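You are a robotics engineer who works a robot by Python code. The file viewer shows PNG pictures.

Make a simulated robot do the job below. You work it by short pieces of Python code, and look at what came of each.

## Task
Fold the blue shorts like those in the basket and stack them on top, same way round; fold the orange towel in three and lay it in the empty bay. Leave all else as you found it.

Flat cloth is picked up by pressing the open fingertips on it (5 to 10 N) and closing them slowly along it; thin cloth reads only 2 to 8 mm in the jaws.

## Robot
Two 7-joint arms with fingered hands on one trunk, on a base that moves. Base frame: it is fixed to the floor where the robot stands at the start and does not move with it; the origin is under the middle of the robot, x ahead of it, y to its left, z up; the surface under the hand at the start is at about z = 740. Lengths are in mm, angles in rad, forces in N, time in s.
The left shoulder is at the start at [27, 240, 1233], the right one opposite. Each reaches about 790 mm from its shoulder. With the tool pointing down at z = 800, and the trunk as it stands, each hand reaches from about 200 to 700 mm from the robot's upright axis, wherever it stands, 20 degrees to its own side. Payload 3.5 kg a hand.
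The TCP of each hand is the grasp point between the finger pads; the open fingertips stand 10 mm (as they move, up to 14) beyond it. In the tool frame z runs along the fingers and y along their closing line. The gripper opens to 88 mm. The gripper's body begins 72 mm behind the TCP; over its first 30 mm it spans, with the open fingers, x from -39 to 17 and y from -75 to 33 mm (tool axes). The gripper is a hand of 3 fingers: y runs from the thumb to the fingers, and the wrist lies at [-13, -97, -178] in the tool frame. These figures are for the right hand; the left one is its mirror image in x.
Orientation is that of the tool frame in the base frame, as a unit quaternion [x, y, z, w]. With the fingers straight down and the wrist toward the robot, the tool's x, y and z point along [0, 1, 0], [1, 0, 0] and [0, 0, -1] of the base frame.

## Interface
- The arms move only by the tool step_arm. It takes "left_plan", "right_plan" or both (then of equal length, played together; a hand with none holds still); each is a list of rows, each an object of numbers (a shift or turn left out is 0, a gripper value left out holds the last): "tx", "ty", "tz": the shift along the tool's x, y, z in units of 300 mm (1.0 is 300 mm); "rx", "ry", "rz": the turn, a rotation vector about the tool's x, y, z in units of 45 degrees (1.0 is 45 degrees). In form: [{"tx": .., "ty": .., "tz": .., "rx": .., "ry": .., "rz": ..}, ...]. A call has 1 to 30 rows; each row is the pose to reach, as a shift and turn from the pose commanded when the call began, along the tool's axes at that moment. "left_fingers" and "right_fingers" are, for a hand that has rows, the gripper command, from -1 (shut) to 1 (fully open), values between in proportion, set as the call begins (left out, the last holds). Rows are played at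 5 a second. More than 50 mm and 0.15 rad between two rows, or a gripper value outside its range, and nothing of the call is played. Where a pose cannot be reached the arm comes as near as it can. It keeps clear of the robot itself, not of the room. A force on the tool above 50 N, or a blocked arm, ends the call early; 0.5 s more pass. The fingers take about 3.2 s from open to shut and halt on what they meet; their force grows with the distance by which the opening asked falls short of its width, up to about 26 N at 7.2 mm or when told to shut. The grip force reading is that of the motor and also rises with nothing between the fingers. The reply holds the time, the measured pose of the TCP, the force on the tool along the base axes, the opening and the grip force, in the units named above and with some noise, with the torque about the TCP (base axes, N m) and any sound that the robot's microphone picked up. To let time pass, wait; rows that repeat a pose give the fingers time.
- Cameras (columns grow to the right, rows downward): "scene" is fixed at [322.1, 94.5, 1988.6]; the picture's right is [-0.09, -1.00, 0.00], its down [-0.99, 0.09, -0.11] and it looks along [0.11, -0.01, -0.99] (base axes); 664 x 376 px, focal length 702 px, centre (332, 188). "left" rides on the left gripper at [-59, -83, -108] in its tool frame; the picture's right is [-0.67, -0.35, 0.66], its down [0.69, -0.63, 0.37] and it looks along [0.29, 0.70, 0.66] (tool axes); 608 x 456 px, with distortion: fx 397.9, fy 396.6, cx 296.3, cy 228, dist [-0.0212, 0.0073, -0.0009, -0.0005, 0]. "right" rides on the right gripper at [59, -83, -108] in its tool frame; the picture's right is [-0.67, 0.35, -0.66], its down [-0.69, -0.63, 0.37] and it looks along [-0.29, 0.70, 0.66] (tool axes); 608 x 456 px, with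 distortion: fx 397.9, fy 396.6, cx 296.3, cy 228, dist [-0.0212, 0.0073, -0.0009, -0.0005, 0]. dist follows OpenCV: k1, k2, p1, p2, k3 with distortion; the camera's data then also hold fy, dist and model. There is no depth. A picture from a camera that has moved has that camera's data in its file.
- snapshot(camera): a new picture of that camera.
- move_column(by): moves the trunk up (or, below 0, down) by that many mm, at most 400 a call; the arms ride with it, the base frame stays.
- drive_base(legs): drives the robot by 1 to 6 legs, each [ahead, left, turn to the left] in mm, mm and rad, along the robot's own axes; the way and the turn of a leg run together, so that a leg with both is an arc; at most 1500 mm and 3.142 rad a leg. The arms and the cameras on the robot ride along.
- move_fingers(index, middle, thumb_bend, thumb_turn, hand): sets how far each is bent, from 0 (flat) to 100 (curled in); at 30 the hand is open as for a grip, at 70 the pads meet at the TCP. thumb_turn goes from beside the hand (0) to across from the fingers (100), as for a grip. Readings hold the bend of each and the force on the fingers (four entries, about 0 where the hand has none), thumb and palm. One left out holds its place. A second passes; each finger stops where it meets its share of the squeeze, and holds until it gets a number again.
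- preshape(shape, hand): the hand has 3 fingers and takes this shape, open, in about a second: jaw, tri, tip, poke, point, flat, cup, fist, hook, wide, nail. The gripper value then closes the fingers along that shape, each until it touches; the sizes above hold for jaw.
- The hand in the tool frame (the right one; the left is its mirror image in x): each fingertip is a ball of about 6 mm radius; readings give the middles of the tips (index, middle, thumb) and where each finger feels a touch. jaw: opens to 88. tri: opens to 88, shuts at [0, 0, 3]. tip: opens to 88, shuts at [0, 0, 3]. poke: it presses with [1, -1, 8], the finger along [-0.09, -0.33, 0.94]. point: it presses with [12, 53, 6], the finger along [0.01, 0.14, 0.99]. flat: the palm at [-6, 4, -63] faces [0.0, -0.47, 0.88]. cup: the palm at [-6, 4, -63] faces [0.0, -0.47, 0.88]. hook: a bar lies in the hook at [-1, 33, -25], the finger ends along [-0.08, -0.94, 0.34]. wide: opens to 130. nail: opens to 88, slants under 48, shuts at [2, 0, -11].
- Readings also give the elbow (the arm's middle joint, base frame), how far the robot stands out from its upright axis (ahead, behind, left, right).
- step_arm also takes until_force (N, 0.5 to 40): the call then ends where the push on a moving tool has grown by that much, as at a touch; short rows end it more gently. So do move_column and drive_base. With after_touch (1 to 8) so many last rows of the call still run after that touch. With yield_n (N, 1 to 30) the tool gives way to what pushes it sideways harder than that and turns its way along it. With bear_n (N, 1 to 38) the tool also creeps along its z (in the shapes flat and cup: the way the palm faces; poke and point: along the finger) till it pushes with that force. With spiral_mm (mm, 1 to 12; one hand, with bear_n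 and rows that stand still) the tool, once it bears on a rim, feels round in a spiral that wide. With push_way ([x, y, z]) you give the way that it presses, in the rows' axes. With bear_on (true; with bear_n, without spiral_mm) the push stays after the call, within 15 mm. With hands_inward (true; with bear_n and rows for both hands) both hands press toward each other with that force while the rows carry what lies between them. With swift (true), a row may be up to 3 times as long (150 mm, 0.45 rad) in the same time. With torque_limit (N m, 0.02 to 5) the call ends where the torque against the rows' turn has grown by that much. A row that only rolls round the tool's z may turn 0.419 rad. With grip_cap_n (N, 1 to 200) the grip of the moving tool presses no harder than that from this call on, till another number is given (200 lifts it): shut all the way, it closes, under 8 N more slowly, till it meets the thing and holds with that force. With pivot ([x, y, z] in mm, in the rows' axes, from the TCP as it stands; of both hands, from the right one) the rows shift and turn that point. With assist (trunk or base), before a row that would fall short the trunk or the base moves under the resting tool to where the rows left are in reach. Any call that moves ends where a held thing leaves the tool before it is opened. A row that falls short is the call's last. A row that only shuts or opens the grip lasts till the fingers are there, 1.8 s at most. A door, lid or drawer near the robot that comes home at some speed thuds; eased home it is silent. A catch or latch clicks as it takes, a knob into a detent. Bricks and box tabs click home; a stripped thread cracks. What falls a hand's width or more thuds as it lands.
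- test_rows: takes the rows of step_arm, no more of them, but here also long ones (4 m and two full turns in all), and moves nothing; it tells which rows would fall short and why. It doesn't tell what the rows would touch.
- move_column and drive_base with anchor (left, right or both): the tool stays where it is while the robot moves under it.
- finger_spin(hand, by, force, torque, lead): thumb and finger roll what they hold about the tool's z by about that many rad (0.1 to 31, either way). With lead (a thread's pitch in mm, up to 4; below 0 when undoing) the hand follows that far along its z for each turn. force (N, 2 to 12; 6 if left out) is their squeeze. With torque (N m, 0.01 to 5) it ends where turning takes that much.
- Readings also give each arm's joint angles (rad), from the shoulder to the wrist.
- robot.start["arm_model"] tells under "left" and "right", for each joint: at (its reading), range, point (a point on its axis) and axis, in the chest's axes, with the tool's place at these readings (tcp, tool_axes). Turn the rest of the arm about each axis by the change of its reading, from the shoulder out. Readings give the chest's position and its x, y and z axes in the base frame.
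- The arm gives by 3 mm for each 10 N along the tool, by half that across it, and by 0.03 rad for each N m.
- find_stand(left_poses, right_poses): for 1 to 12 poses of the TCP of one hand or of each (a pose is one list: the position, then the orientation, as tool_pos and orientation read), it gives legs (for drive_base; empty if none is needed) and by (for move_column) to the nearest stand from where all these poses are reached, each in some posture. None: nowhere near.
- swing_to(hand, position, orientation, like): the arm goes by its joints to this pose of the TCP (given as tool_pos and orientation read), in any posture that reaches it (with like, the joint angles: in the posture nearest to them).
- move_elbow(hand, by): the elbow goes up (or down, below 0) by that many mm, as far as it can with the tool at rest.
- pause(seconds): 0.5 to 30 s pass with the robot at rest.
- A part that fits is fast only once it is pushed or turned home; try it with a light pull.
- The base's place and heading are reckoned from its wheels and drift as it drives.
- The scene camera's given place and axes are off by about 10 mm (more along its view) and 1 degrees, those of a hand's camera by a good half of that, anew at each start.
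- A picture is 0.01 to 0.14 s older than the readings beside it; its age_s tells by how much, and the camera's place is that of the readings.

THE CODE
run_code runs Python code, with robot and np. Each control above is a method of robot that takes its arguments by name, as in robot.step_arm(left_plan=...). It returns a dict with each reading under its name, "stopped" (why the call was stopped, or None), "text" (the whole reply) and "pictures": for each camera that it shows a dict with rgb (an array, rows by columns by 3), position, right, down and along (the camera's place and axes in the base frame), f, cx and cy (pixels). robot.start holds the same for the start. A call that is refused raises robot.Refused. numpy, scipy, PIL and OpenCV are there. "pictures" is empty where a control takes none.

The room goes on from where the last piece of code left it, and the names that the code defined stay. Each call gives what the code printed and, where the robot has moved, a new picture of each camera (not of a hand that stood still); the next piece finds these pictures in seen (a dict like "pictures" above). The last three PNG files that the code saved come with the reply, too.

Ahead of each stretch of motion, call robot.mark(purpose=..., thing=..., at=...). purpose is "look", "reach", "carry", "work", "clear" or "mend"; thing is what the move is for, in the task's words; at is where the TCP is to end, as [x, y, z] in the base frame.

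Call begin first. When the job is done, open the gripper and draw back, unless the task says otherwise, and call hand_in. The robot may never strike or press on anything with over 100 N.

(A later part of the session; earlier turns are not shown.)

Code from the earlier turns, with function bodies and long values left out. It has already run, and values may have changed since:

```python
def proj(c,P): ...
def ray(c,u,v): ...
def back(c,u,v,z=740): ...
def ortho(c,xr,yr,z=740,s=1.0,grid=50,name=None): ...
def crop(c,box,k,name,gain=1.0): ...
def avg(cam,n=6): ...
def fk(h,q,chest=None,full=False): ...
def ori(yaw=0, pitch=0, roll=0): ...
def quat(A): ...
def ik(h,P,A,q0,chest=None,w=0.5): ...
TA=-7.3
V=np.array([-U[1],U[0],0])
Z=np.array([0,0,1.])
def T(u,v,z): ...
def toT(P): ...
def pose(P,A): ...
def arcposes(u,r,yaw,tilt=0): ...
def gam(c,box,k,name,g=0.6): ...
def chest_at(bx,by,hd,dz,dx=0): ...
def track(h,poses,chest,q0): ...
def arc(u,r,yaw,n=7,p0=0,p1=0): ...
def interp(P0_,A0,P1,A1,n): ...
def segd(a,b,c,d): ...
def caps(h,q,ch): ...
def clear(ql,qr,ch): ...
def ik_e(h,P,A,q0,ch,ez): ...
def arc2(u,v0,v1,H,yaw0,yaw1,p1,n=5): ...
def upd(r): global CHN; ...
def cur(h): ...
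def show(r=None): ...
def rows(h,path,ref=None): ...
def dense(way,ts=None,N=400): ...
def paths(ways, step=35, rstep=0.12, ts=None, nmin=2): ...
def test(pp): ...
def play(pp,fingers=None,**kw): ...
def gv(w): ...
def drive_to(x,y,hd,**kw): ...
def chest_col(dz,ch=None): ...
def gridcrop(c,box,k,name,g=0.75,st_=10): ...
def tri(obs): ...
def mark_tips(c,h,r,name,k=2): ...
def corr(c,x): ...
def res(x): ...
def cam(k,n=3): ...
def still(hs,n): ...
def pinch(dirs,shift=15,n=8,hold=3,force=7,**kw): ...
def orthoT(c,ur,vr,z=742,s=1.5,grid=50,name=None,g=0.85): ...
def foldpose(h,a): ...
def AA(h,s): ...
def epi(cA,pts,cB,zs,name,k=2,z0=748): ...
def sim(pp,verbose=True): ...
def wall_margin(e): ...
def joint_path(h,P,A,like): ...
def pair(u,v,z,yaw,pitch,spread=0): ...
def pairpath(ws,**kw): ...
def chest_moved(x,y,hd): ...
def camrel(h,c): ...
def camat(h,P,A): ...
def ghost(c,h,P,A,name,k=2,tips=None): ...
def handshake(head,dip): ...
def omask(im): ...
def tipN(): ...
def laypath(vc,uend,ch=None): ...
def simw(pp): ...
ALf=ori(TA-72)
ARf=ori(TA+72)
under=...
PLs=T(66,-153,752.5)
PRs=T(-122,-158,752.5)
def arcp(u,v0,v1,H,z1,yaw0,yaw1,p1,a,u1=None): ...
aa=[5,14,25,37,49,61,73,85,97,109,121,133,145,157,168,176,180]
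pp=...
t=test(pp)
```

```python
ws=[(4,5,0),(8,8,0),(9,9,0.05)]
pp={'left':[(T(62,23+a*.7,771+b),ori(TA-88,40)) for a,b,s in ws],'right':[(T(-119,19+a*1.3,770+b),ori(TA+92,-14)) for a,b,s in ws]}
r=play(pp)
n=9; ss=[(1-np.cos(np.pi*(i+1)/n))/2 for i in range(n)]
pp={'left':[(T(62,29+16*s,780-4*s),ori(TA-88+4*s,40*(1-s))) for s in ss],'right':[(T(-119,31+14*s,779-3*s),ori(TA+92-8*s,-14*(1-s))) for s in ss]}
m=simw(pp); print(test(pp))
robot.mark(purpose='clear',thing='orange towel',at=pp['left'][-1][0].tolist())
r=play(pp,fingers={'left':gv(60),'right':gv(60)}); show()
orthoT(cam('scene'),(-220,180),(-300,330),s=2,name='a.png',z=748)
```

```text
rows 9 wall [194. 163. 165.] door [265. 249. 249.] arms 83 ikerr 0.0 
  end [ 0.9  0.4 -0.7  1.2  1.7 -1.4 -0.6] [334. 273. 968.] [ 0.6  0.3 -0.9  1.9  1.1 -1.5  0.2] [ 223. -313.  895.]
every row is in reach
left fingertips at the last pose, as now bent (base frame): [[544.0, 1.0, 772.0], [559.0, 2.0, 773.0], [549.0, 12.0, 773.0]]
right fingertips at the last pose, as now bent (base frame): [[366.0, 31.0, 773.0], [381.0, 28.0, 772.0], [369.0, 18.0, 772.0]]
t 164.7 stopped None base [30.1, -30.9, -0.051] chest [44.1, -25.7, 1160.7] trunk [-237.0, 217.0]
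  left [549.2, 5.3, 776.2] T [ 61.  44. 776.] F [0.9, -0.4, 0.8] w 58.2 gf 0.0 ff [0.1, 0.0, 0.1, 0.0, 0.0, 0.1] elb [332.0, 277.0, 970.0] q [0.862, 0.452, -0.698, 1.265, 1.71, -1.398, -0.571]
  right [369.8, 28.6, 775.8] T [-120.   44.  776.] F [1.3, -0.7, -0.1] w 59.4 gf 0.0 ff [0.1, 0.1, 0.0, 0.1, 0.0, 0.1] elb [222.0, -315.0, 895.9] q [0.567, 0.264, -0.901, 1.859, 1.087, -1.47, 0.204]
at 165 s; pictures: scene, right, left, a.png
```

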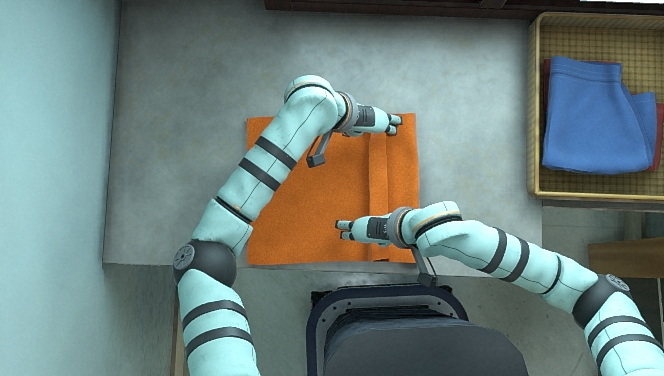

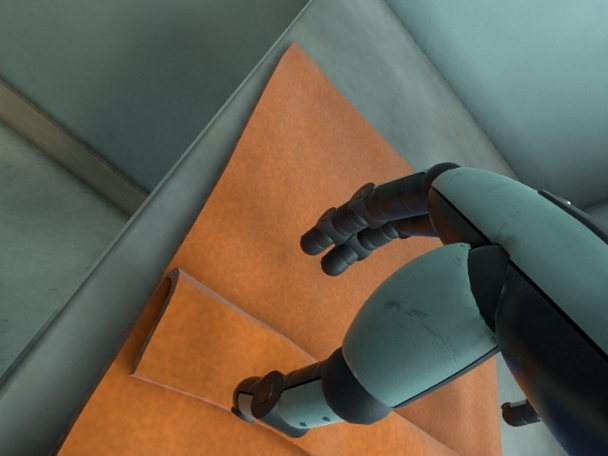

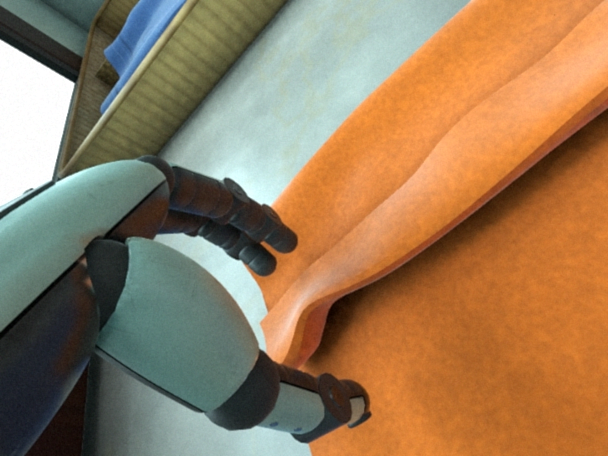

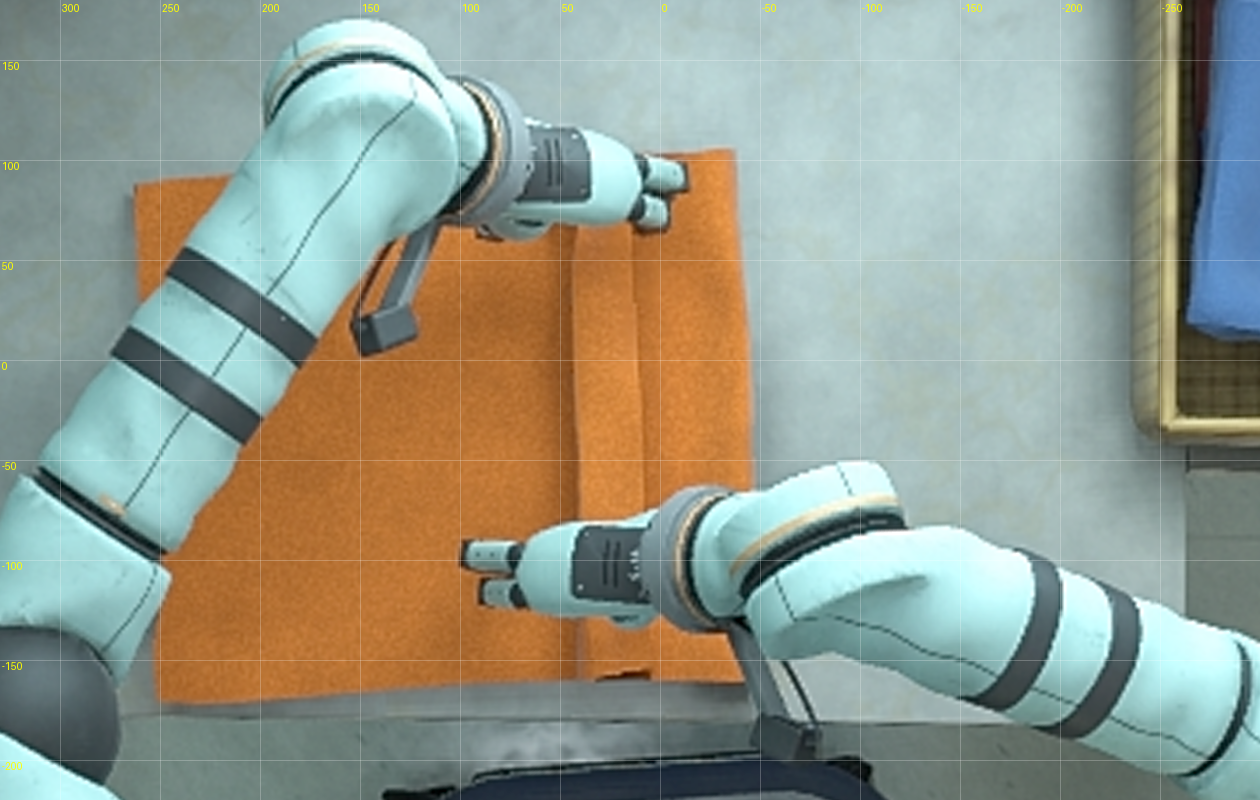

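```python
Al=ori(TA-84,-3); Ar=ori(TA+84,3)
robot.mark(purpose='work',thing='orange towel',at=T(55,130,760).tolist())
w=[(31,769),(30,761),(50,760),(100,760)]
pp=paths({'left':[(T(50,v,z),Al) for v,z in w],'right':[(T(-108,v-4,z),Ar) for v,z in w]},step=12)
m=simw(pp); print(test(pp))
r=play(pp); show()
orthoT(cam('scene'),(-220,180),(-300,330),s=2,name='a.png',z=748)
```

```text
rows 10 wall [163. 132. 132.] door [243. 228. 289.] arms 70 ikerr 0.0 
  end [ 0.8  0.5 -0.7  1.3  1.7 -1.4 -0.6] [321. 308. 968.] [ 0.6  0.1 -0.9  1.6  1.  -1.3  0.1] [ 230. -273.  895.]
every row is in reach
left fingertips at the last pose, as now bent (base frame): [[539.0, 26.0, 755.0], [553.0, 26.0, 755.0], [546.0, 99.0, 760.0]]
right fingertips at the last pose, as now bent (base frame): [[391.0, 114.0, 759.0], [405.0, 111.0, 759.0], [379.0, 42.0, 756.0]]
t 167.7 stopped None base [30.1, -30.9, -0.051] chest [44.1, -25.2, 1160.8] trunk [-237.0, 217.0]
  left [544.7, 62.5, 760.6] T [ 50. 100. 761.] F [-0.4, -1.8, 0.6] w 58.4 gf 0.1 ff [0.0, 0.0, 0.1, 0.0, 0.0, 0.0] elb [320.0, 309.0, 970.0] q [0.81, 0.55, -0.691, 1.299, 1.747, -1.44, -0.604]
  right [387.5, 78.3, 760.3] T [-108.   96.  760.] F [0.0, -0.3, 0.9] w 59.4 gf 0.1 ff [0.0, 0.0, 0.1, 0.1, 0.0, 0.0] elb [239.0, -281.0, 902.0] q [0.641, 0.162, -0.953, 1.658, 1.025, -1.283, 0.12]
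at 168 s; pictures: scene, right, left, a.png
```

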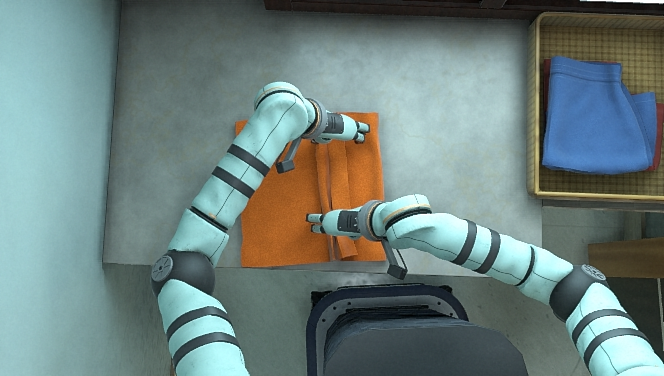

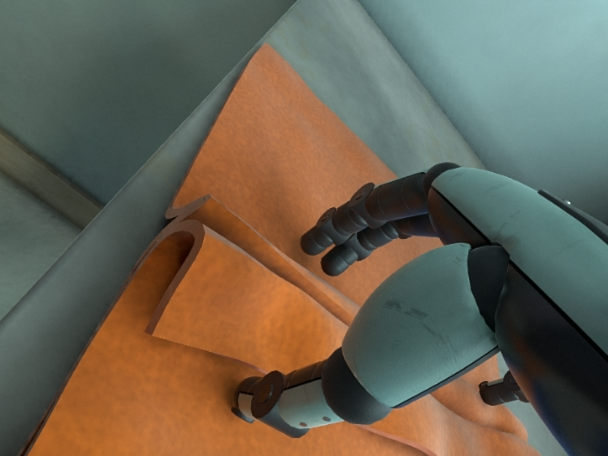

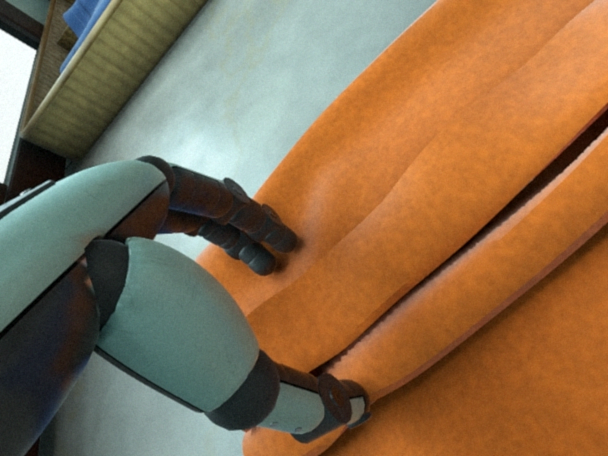

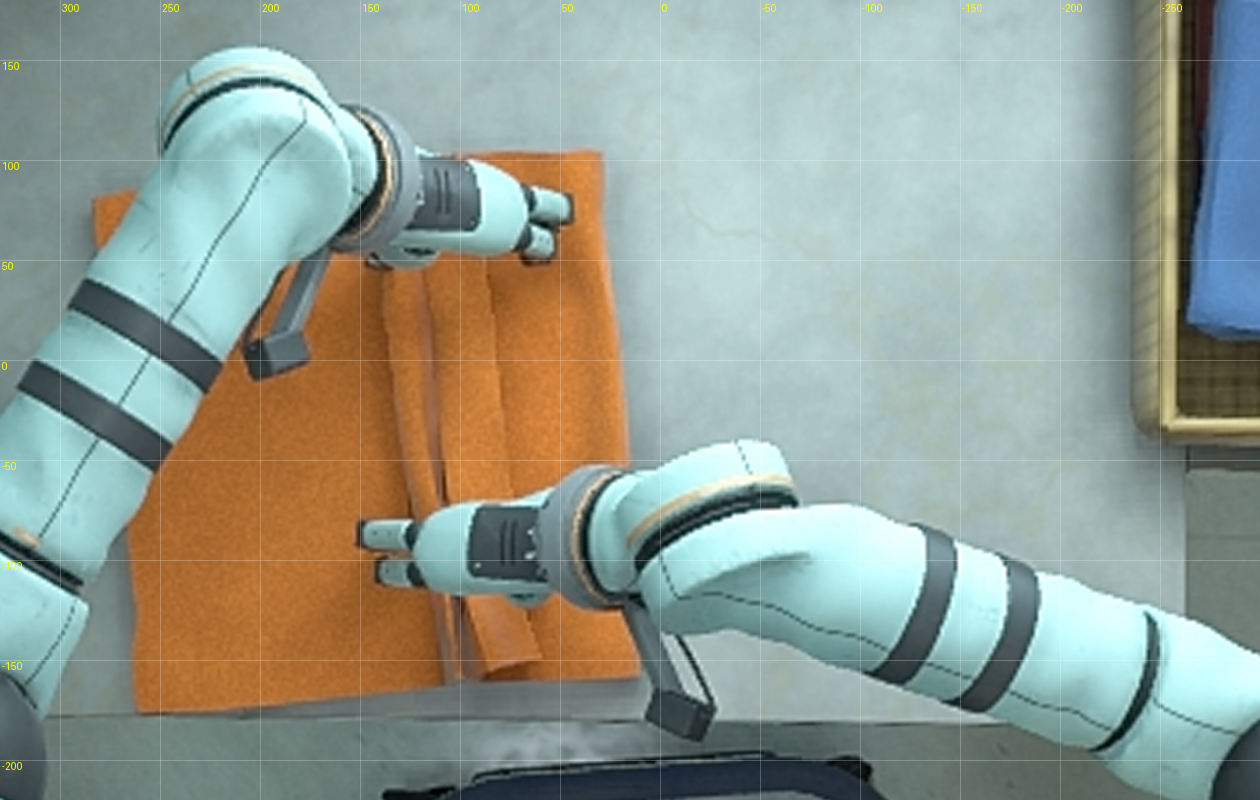

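```python
robot.mark(purpose='mend',thing='orange towel',at=T(50,30,760).tolist())
pp=paths({'left':[(T(50,85,759.3),Al),(T(51,28,759.3),Al)],'right':[(T(-108,82,759.3),Ar),(T(-107,30,759.3),Ar)]},step=12,ts=[0,.2,1])
r=play(pp); show()
orthoT(cam('scene'),(-220,180),(-300,330),s=2,name='a.png',z=748)
```

```text
t 169.7 stopped None base [30.1, -30.9, -0.051] chest [44.1, -25.8, 1160.5] trunk [-237.0, 217.0]
  left [537.3, -9.6, 759.1] T [ 51.  28. 759.] F [0.5, -0.1, 0.5] w 58.7 gf 0.1 ff [0.0, 0.0, 0.1, 0.0, 0.1, 0.1] elb [332.0, 265.0, 966.0] q [0.869, 0.414, -0.756, 1.26, 1.634, -1.381, -0.511]
  right [380.2, 12.2, 759.0] T [-107.   29.  759.] F [1.5, 0.2, 0.8] w 59.8 gf 0.0 ff [0.1, 0.1, 0.0, 0.1, 0.0, 0.0] elb [227.0, -345.0, 906.0] q [0.588, 0.37, -0.946, 1.836, 1.093, -1.257, 0.11]
at 170 s; pictures: scene, right, left, a.png
```

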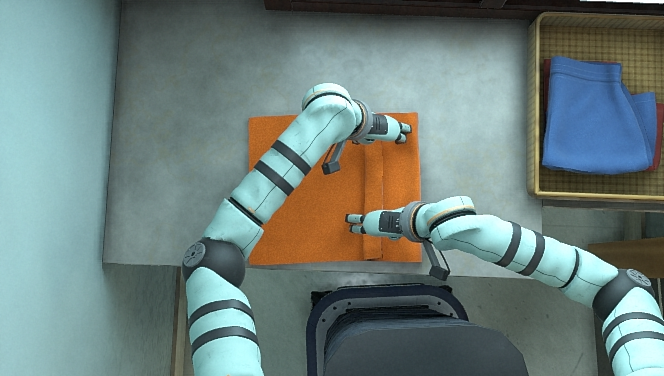

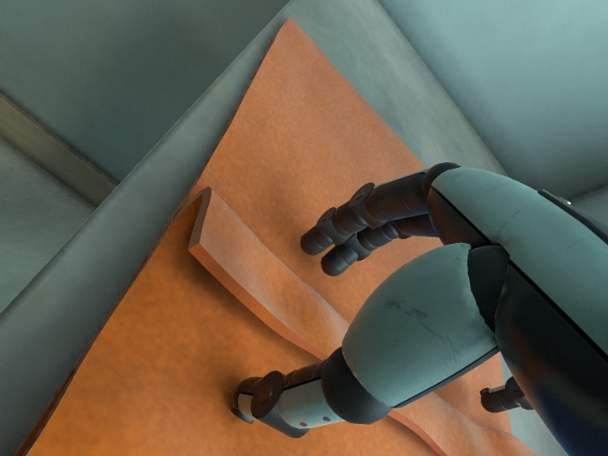

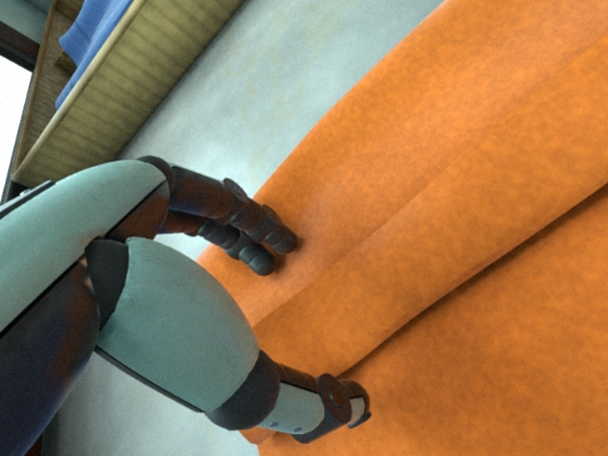

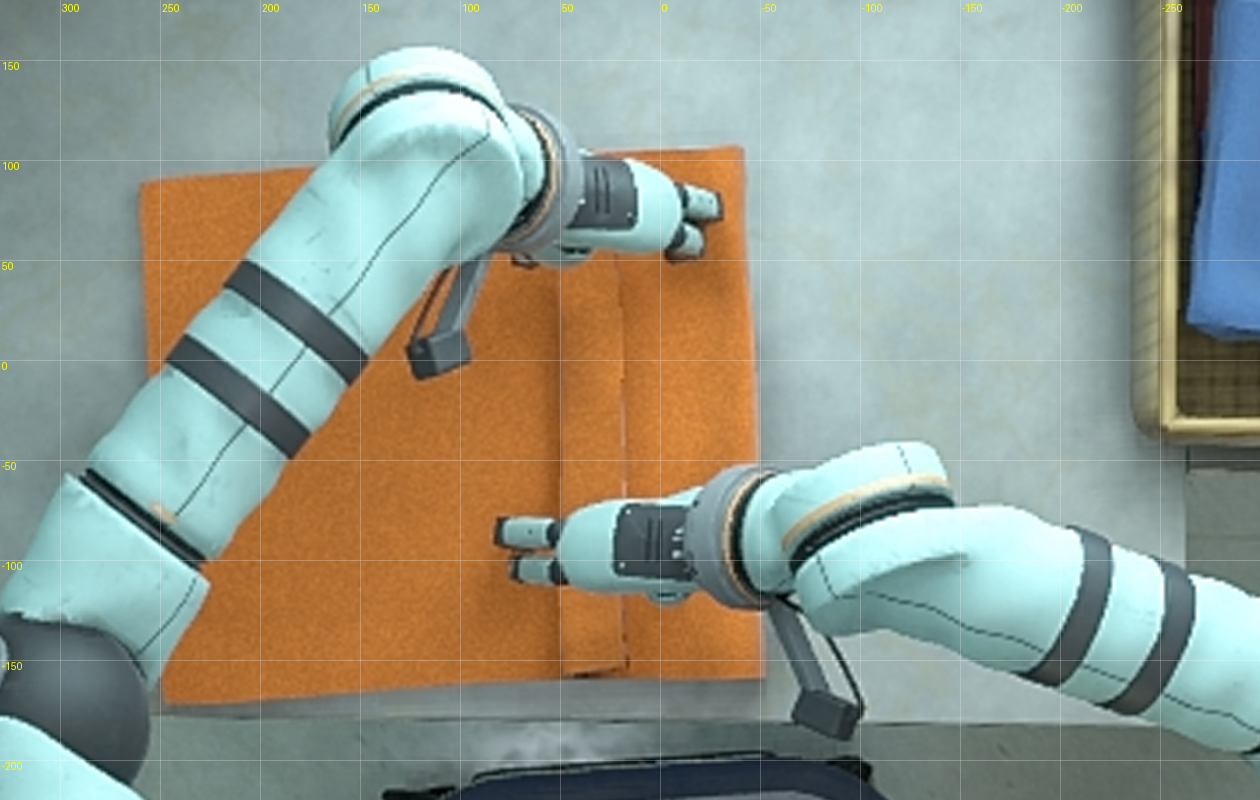

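```python
Al=ori(TA-86,-2.5); Ar=ori(TA+86,2.5)
robot.mark(purpose='mend',thing='orange towel',at=T(45,-1,759).tolist())
w=[(28,768),(27,779),(24,783),(20,784),(16,784),(12,784),(8,783),(4,781),(1,777),(0,771),(-1,765),(-1,761)]
pp={'left':[(T(51-6*i/11,v,z),Al) for i,(v,z) in enumerate(w)],'right':[(T(-107+5*i/11,v-2,z),Ar) for i,(v,z) in enumerate(w)]}
r=play(pp,fingers={'left':gv(4),'right':gv(4)}); show()
r=play(still(('left','right'),4),bear_n=4); show()
```

```text
t 172.6 stopped None base [30.1, -30.9, -0.051] chest [44.2, -26.2, 1160.5] trunk [-237.0, 217.0]
  left [527.4, -38.1, 760.8] T [ 45.  -2. 761.] F [-0.1, -2.1, 1.7] w 5.0 gf 0.0 ff [0.0, 0.0, 0.0, 0.1, 0.0, 0.0] elb [335.0, 248.0, 965.0] q [0.888, 0.363, -0.78, 1.248, 1.621, -1.375, -0.501]
  right [381.5, -20.9, 761.8] T [-102.   -3.  762.] F [1.4, -1.1, 0.7] w 3.6 gf 0.1 ff [0.1, 0.1, 0.0, 0.0, 0.0, 0.0] elb [226.0, -373.0, 916.0] q [0.586, 0.469, -0.927, 1.885, 1.185, -1.25, 0.044]
t 173.8 stopped None base [30.1, -30.9, -0.051] chest [44.1, -26.3, 1160.5] trunk [-237.0, 217.0]
  left [527.4, -38.1, 759.3] T [ 45.  -2. 759.] F [0.3, -2.1, 2.3] w 3.9 gf 0.1 ff [0.0, 0.1, 0.0, 0.0, 0.1, 0.0] elb [335.0, 248.0, 965.0] q [0.888, 0.361, -0.782, 1.243, 1.62, -1.372, -0.506]
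  right [381.8, -20.9, 758.9] T [-101.   -3.  759.] F [-0.5, 1.0, 2.3] w 3.6 gf 0.0 ff [0.0, 0.0, 0.0, 0.0, 0.0, 0.0] elb [225.0, -373.0, 915.0] q [0.583, 0.468, -0.929, 1.876, 1.182, -1.241, 0.033]
at 174 s; pictures: scene, right, left
```

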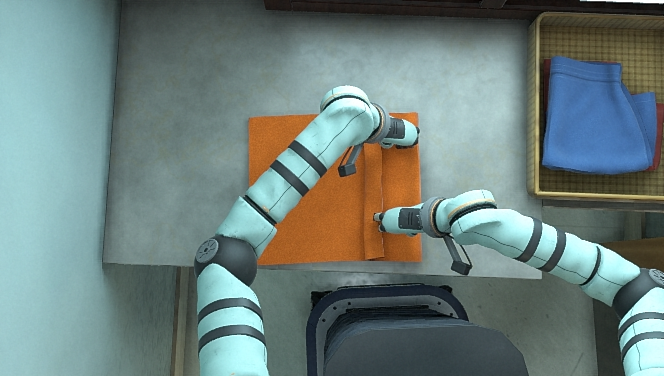

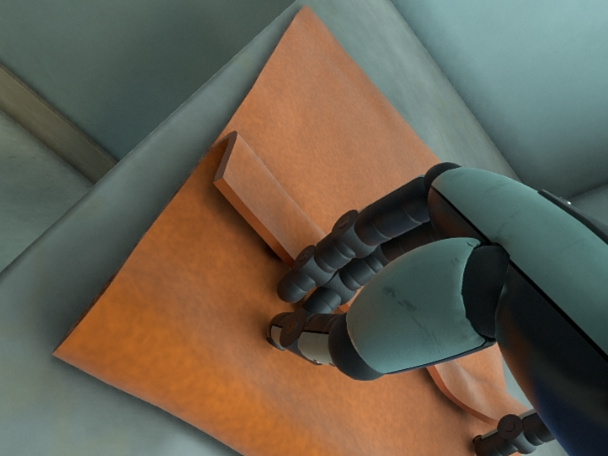

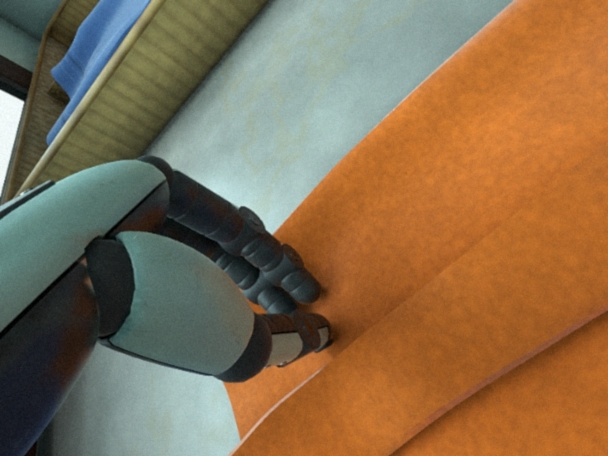

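```python
def spread(spec,n=16,hold=1,force=4,w0=4,w1=88):
    pp={}
    for h,(yaw,sg,dv) in spec.items():
        P,A=cur(h); o=[]
        for i in range(n+hold):
            s=min(1,(i+1)/n); half=6+(w0+(w1-w0)*s)/2; p=np.degrees(np.arctan(min(2.0,0.9+0.4*i)/half)) if i>0 else 4
            p=min(p,6.5)
            o.append((P+V*dv*(w1-w0)/2*s+Z*(half*np.sin(np.radians(p))-0.4),ori(TA+yaw,sg*p)))
        pp[h]=o
    return play(pp,fingers={h:gv(w1) for h in spec},bear_n=force)
robot.mark(purpose='work',thing='orange towel',at=T(45,40,760).tolist())
r=spread({'left':(-86,-1,1),'right':(86,1,1)},n=15); show()
orthoT(cam('scene'),(-220,180),(-300,330),s=2,name='a.png',z=748)
```

```text
t 177.4 stopped None base [30.1, -30.9, -0.051] chest [43.7, -26.0, 1160.5] trunk [-237.0, 217.0]
  left [532.3, 4.7, 757.8] T [ 45.  41. 758.] F [1.1, -1.1, 3.1] w 81.2 gf 0.0 ff [0.0, 0.1, 0.0, 0.0, 0.1, 0.0] elb [327.0, 277.0, 964.0] q [0.845, 0.449, -0.744, 1.283, 1.684, -1.398, -0.572]
  right [386.8, 21.3, 755.0] T [-102.   39.  755.] F [0.6, -3.1, 2.7] w 85.7 gf 0.0 ff [0.1, 0.1, 0.1, 0.0, 0.0, 0.0] elb [241.0, -335.0, 911.0] q [0.639, 0.346, -0.969, 1.768, 1.134, -1.25, 0.068]
at 177 s; pictures: scene, right, left, a.png
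```

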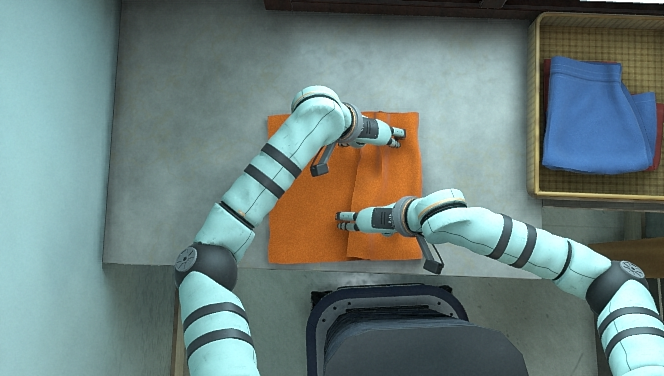

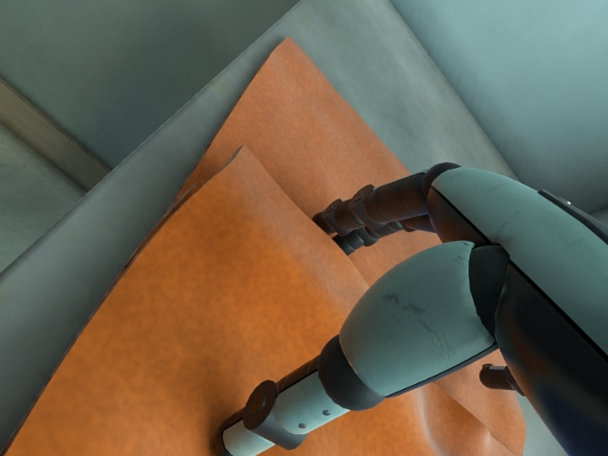

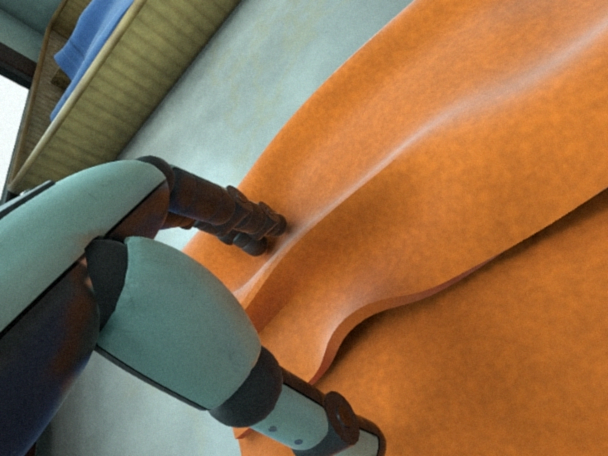

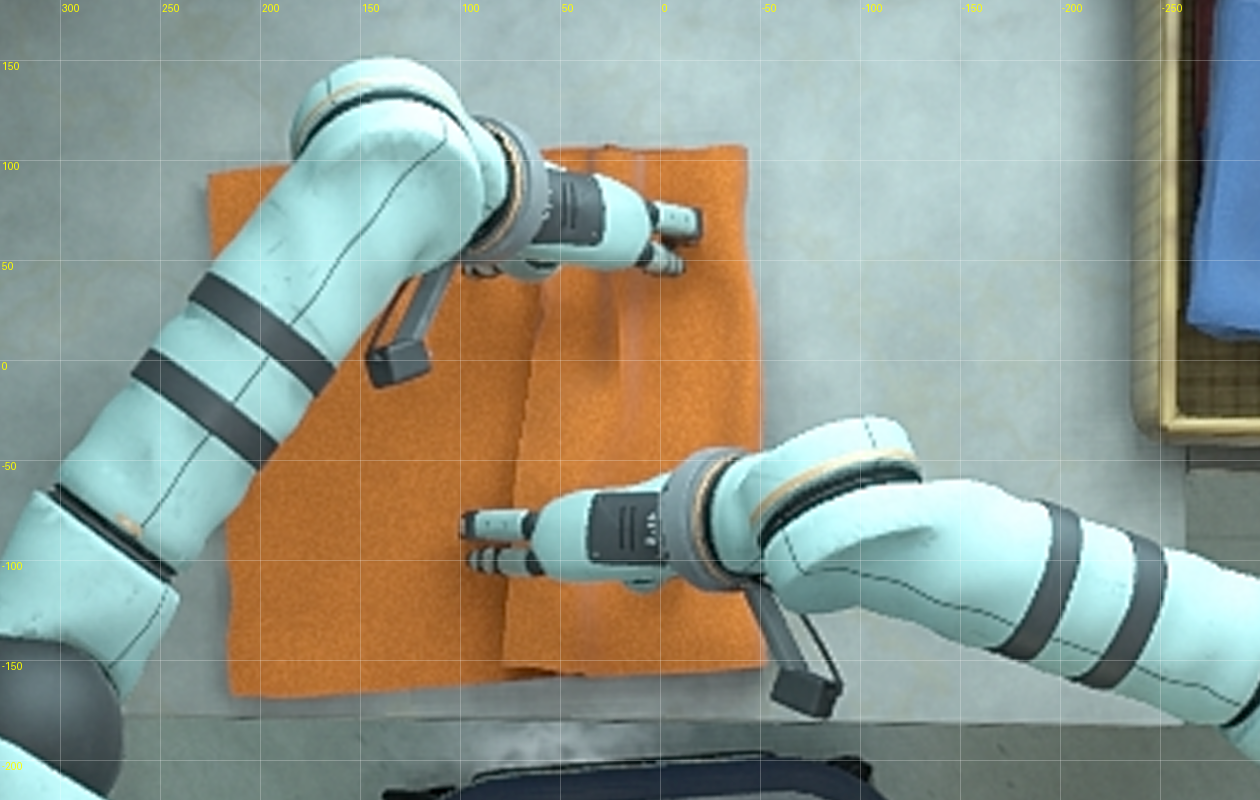

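```python
Pl,Al=cur('left');Pr,Ar=cur('right')
robot.mark(purpose='mend',thing='orange towel',at=(Pl-V*46).tolist())
pp=paths({'left':[(Pl-V*46,Al)],'right':[(Pr-V*46,Ar)]},step=10)
r=play(pp); show()
orthoT(cam('scene'),(-220,180),(-300,330),s=2,name='a.png',z=748)
```

```text
t 179.1 stopped None base [30.1, -30.9, -0.051] chest [43.8, -26.2, 1160.5] trunk [-237.0, 217.0]
  left [526.6, -41.7, 757.5] T [ 45.  -6. 758.] F [-0.7, 0.5, 2.9] w 81.1 gf 0.1 ff [0.0, 0.0, 0.0, 0.0, 0.0, 0.1] elb [335.0, 245.0, 964.0] q [0.888, 0.353, -0.784, 1.23, 1.62, -1.363, -0.518]
  right [381.0, -23.9, 755.2] T [-102.   -6.  755.] F [3.0, 1.0, 2.9] w 84.6 gf 0.0 ff [0.0, 0.0, 0.0, 0.0, 0.0, 0.0] elb [226.0, -376.0, 917.0] q [0.588, 0.48, -0.941, 1.871, 1.189, -1.227, 0.019]
at 179 s; pictures: scene, right, left, a.png
```

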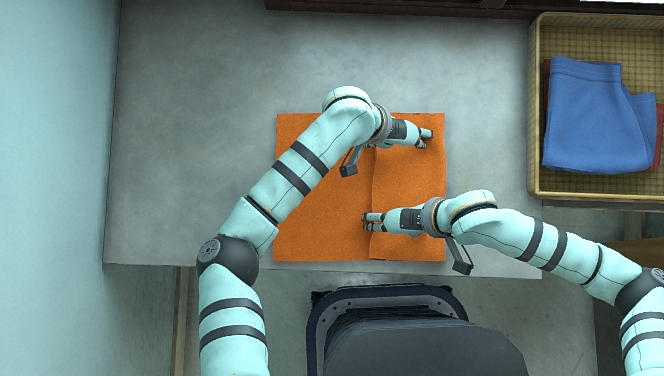

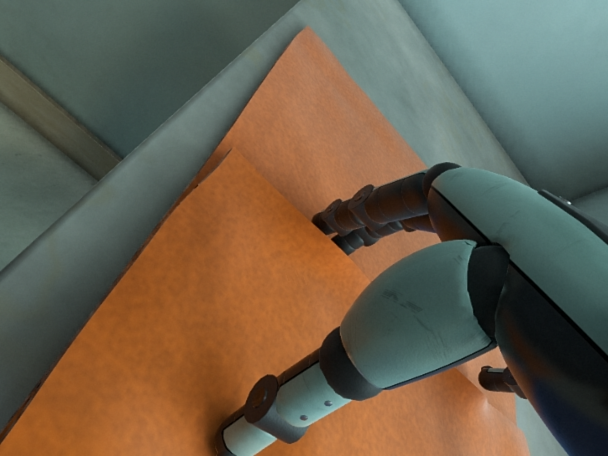

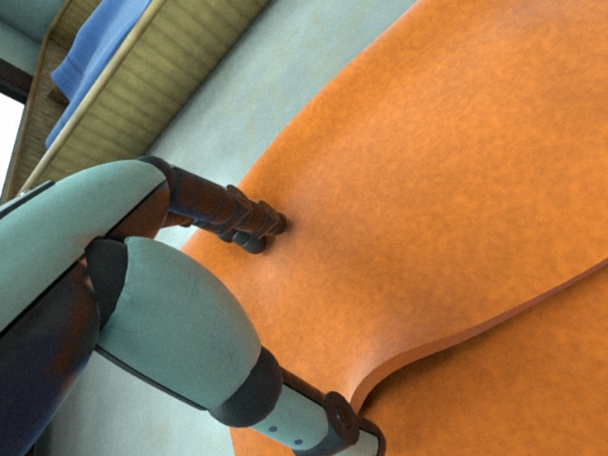

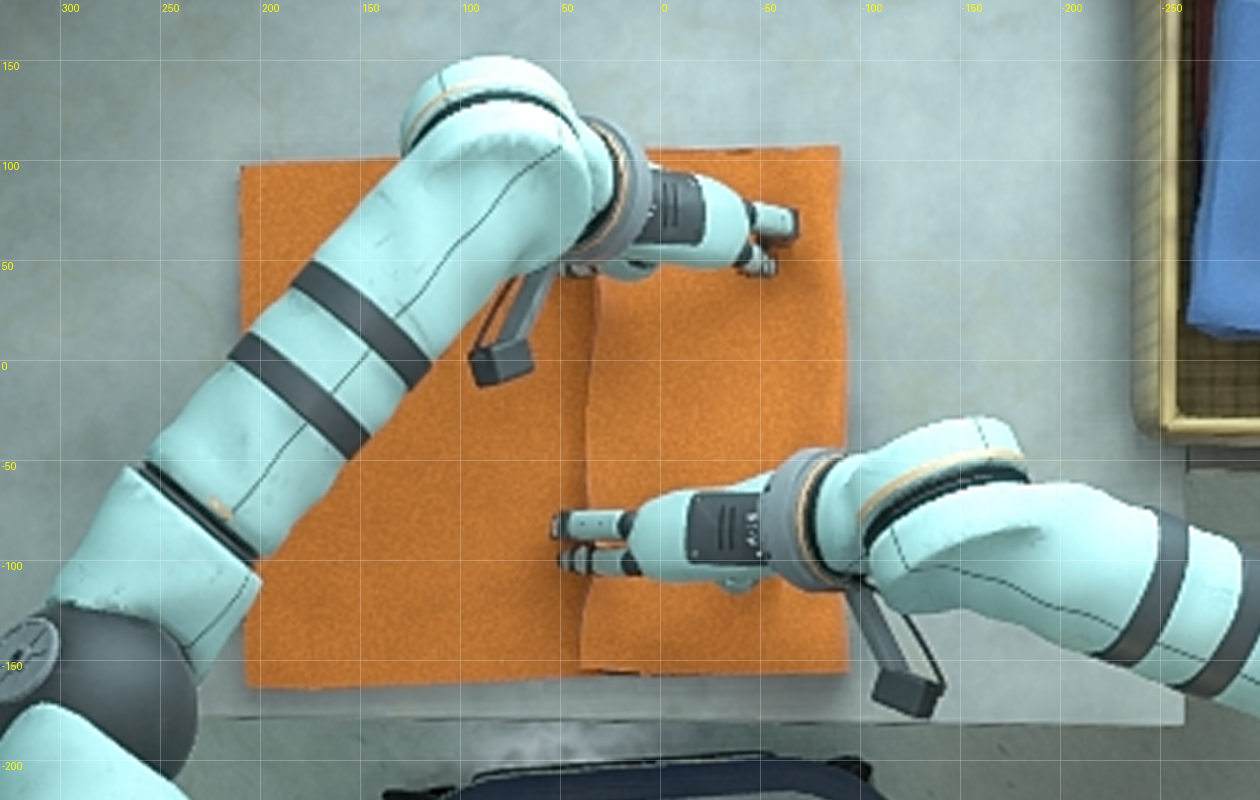

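```python
ALf=ori(TA-70); ARf=ori(TA+72)
PLs=T(58,185,752.5); PRs=T(-126,183,752.5)
pp=paths({'left':[(T(45,0,790),Al),(T(52,110,805),ori(TA-76)),(PLs+Z*35,ALf)],'right':[(T(-102,0,788),Ar),(T(-116,108,803),ori(TA+78)),(PRs+Z*35,ARf)]},step=26,ts=[0,.15,.62,1])
m=simw(pp); t=test(pp); print(t)
```

```text
rows 10 wall [189.  78.  78.] door [186. 186. 366.] arms 62 ikerr 0.0 
  end [ 0.7  0.7 -0.6  1.4  1.8 -1.4 -0.5] [295. 365. 981.] [ 0.8 -0.1 -1.1  1.5  0.8 -1.4  0.6] [ 262. -196.  926.]
every row is in reach
left fingertips at the last pose, as now bent (base frame): [[570.0, 96.0, 785.0], [584.0, 100.0, 783.0], [553.0, 195.0, 786.0]]
right fingertips at the last pose, as now bent (base frame): [[398.0, 214.0, 785.0], [412.0, 208.0, 783.0], [358.0, 118.0, 788.0]]
at 181 s; pictures: scene
```

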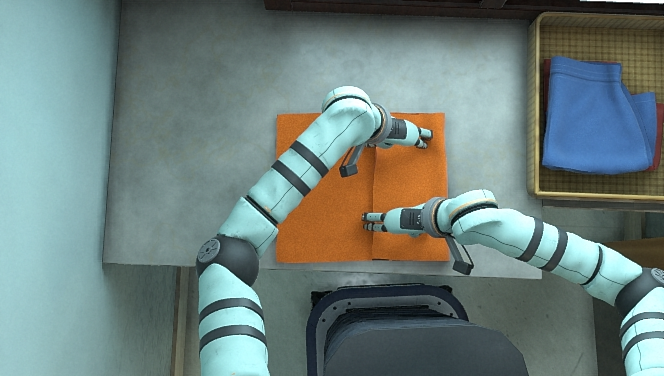

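```python
robot.mark(purpose='reach',thing='orange towel',at=PLs.tolist())
r=play(pp,fingers={'left':gv(35),'right':gv(35)}); show()
under('left',PLs,ALf,'a.png',z=745); under('right',PRs,ARf,'b.png',z=745)
orthoT(cam('scene'),(-220,180),(-300,330),s=2,name='c.png',z=748)
```

```text
t 183.9 stopped None base [30.1, -30.9, -0.051] chest [44.2, -24.8, 1160.3] trunk [-237.0, 217.0]
  left [563.3, 147.0, 787.3] T [ 57. 186. 787.] F [0.1, -1.4, 0.6] w 34.9 gf 0.1 ff [0.1, 0.1, 0.0, 0.0, 0.0, 0.0] elb [294.0, 368.0, 983.0] q [0.714, 0.744, -0.571, 1.396, 1.805, -1.368, -0.538]
  right [381.3, 167.5, 786.1] T [-126.  183.  786.] F [1.7, 0.9, -0.4] w 34.7 gf 0.1 ff [0.0, 0.1, 0.1, 0.0, 0.1, 0.0] elb [271.0, -201.0, 933.0] q [0.84, -0.065, -1.096, 1.478, 0.829, -1.346, 0.621]
at 184 s; pictures: scene, right, left, a.png, b.png, c.png
```

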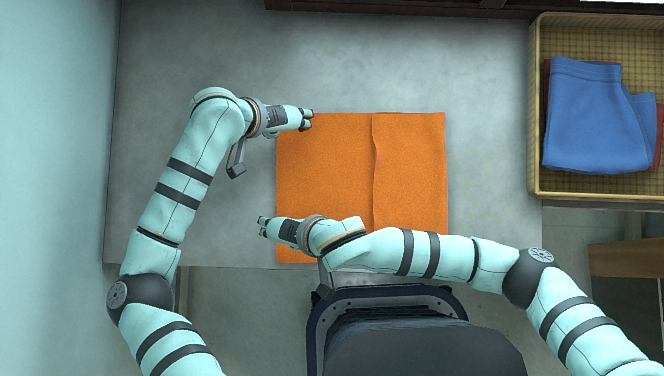

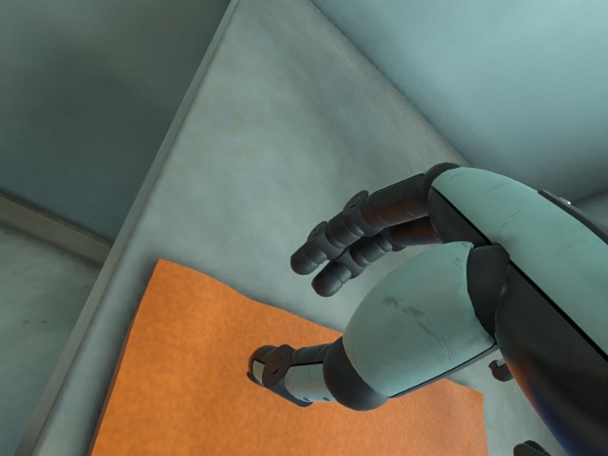

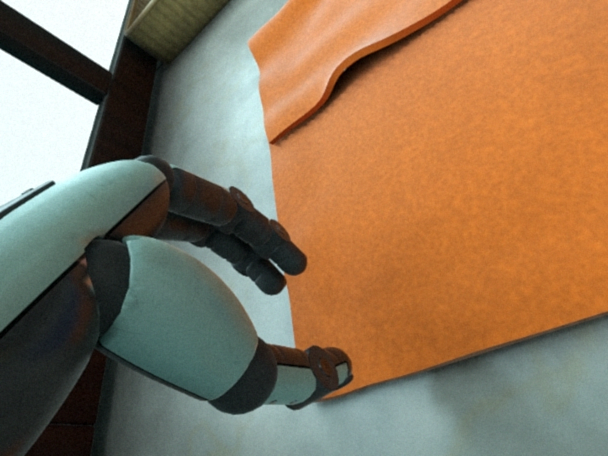

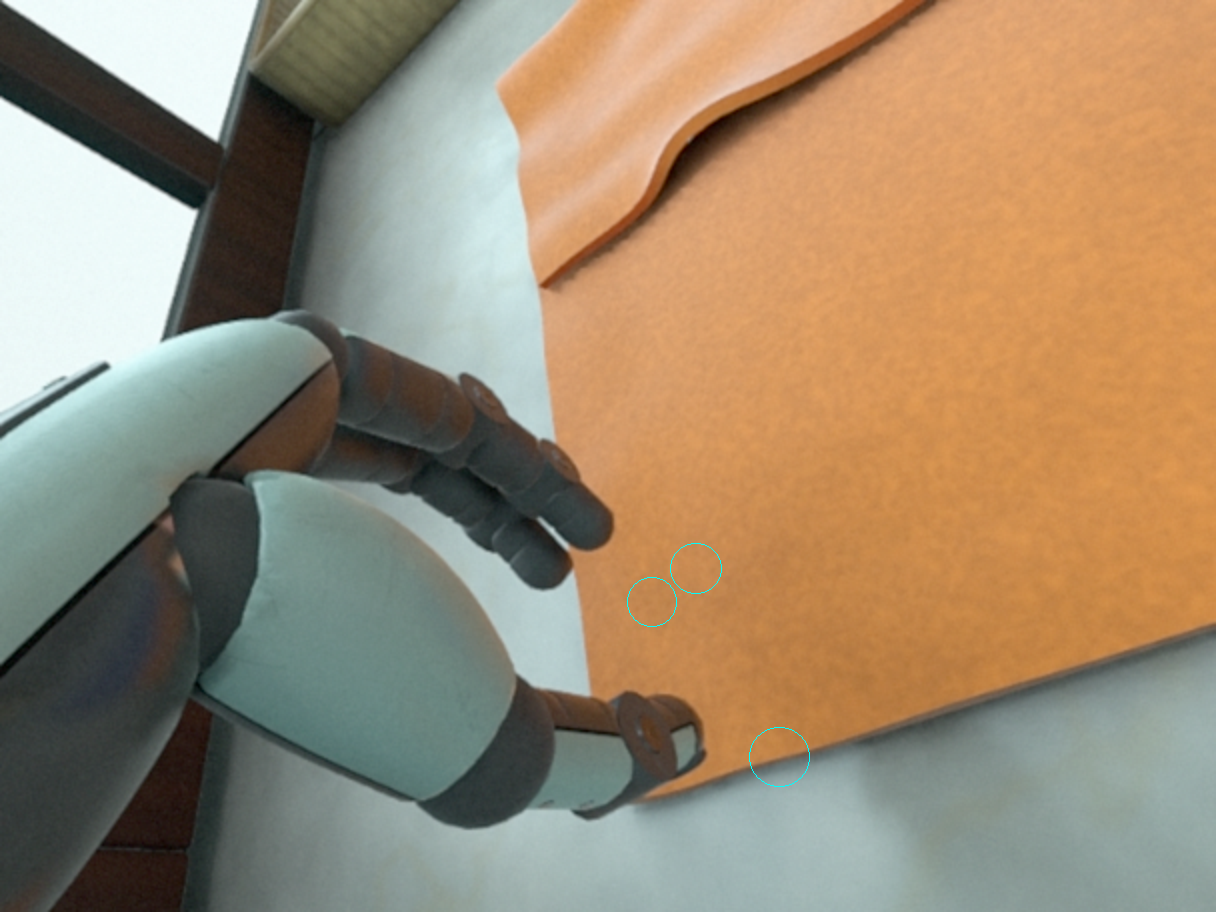

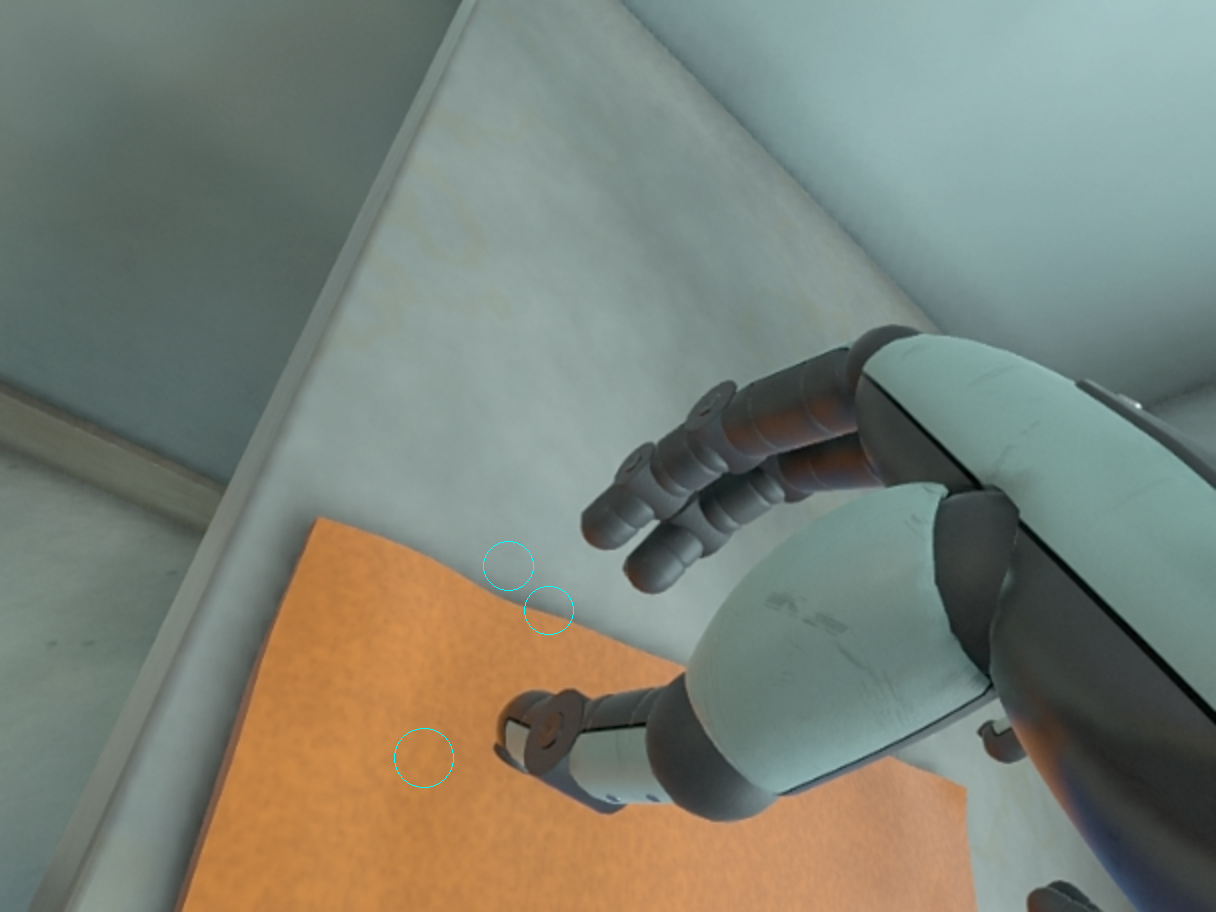

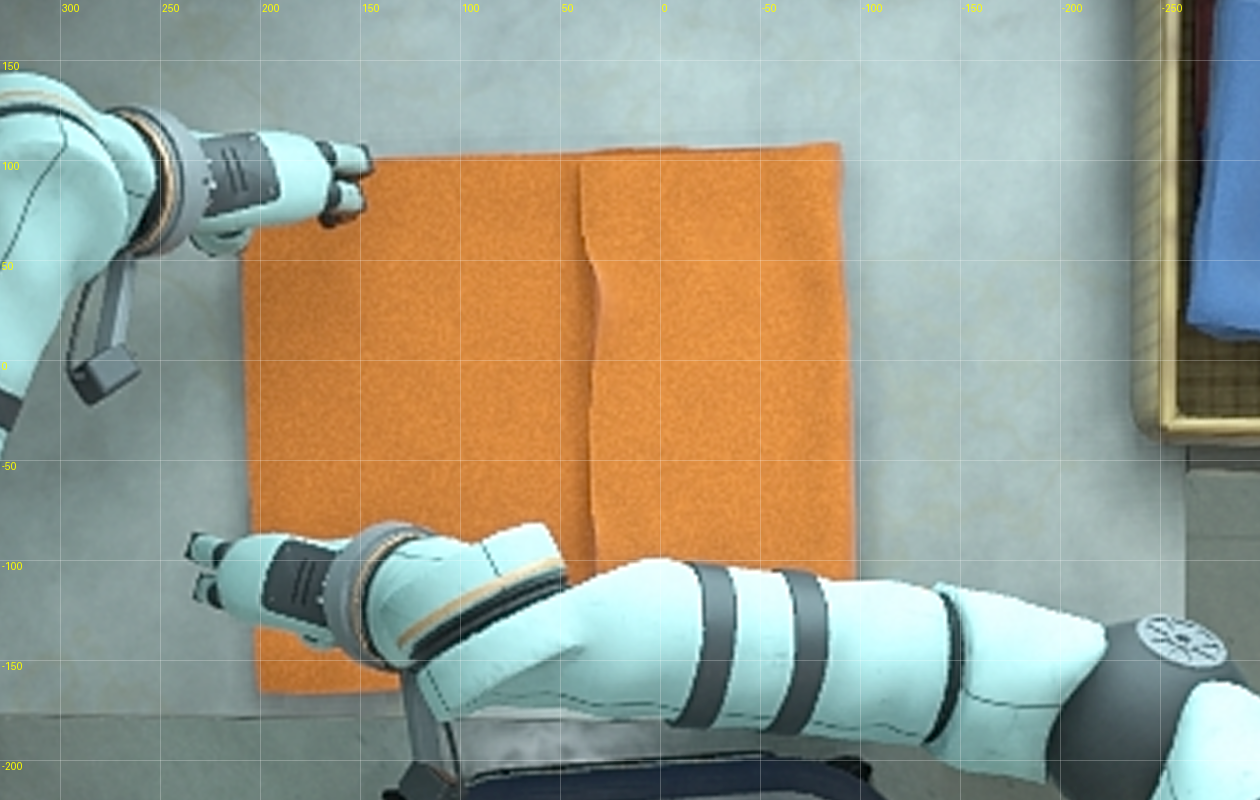

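```python
import inspect
show()
print(aa)
```

```text
t 183.9 stopped None base [30.1, -30.9, -0.051] chest [44.2, -24.8, 1160.3] trunk [-237.0, 217.0]
  left [563.3, 147.0, 787.3] T [ 57. 186. 787.] F [0.1, -1.4, 0.6] w 34.9 gf 0.1 ff [0.1, 0.1, 0.0, 0.0, 0.0, 0.0] elb [294.0, 368.0, 983.0] q [0.714, 0.744, -0.571, 1.396, 1.805, -1.368, -0.538]
  right [381.3, 167.5, 786.1] T [-126.  183.  786.] F [1.7, 0.9, -0.4] w 34.7 gf 0.1 ff [0.0, 0.1, 0.1, 0.0, 0.1, 0.0] elb [271.0, -201.0, 933.0] q [0.84, -0.065, -1.096, 1.478, 0.829, -1.346, 0.621]
[5, 14, 25, 37, 49, 61, 73, 85, 97, 109, 121, 133, 145, 157, 168, 176, 180]
at 184 s; pictures: none, as the robot has not moved
```

```python
cs=cam('scene'); 
orthoT(cs,(-250,350),(-400,330),z=745,s=1.5,name='/tmp/a.png')
under('left',PLs,ALf,'/tmp/b.png')
under('right',PRs,ARf,'/tmp/c.png')
```

```text
at 184 s; pictures: a.png, b.png, c.png
```

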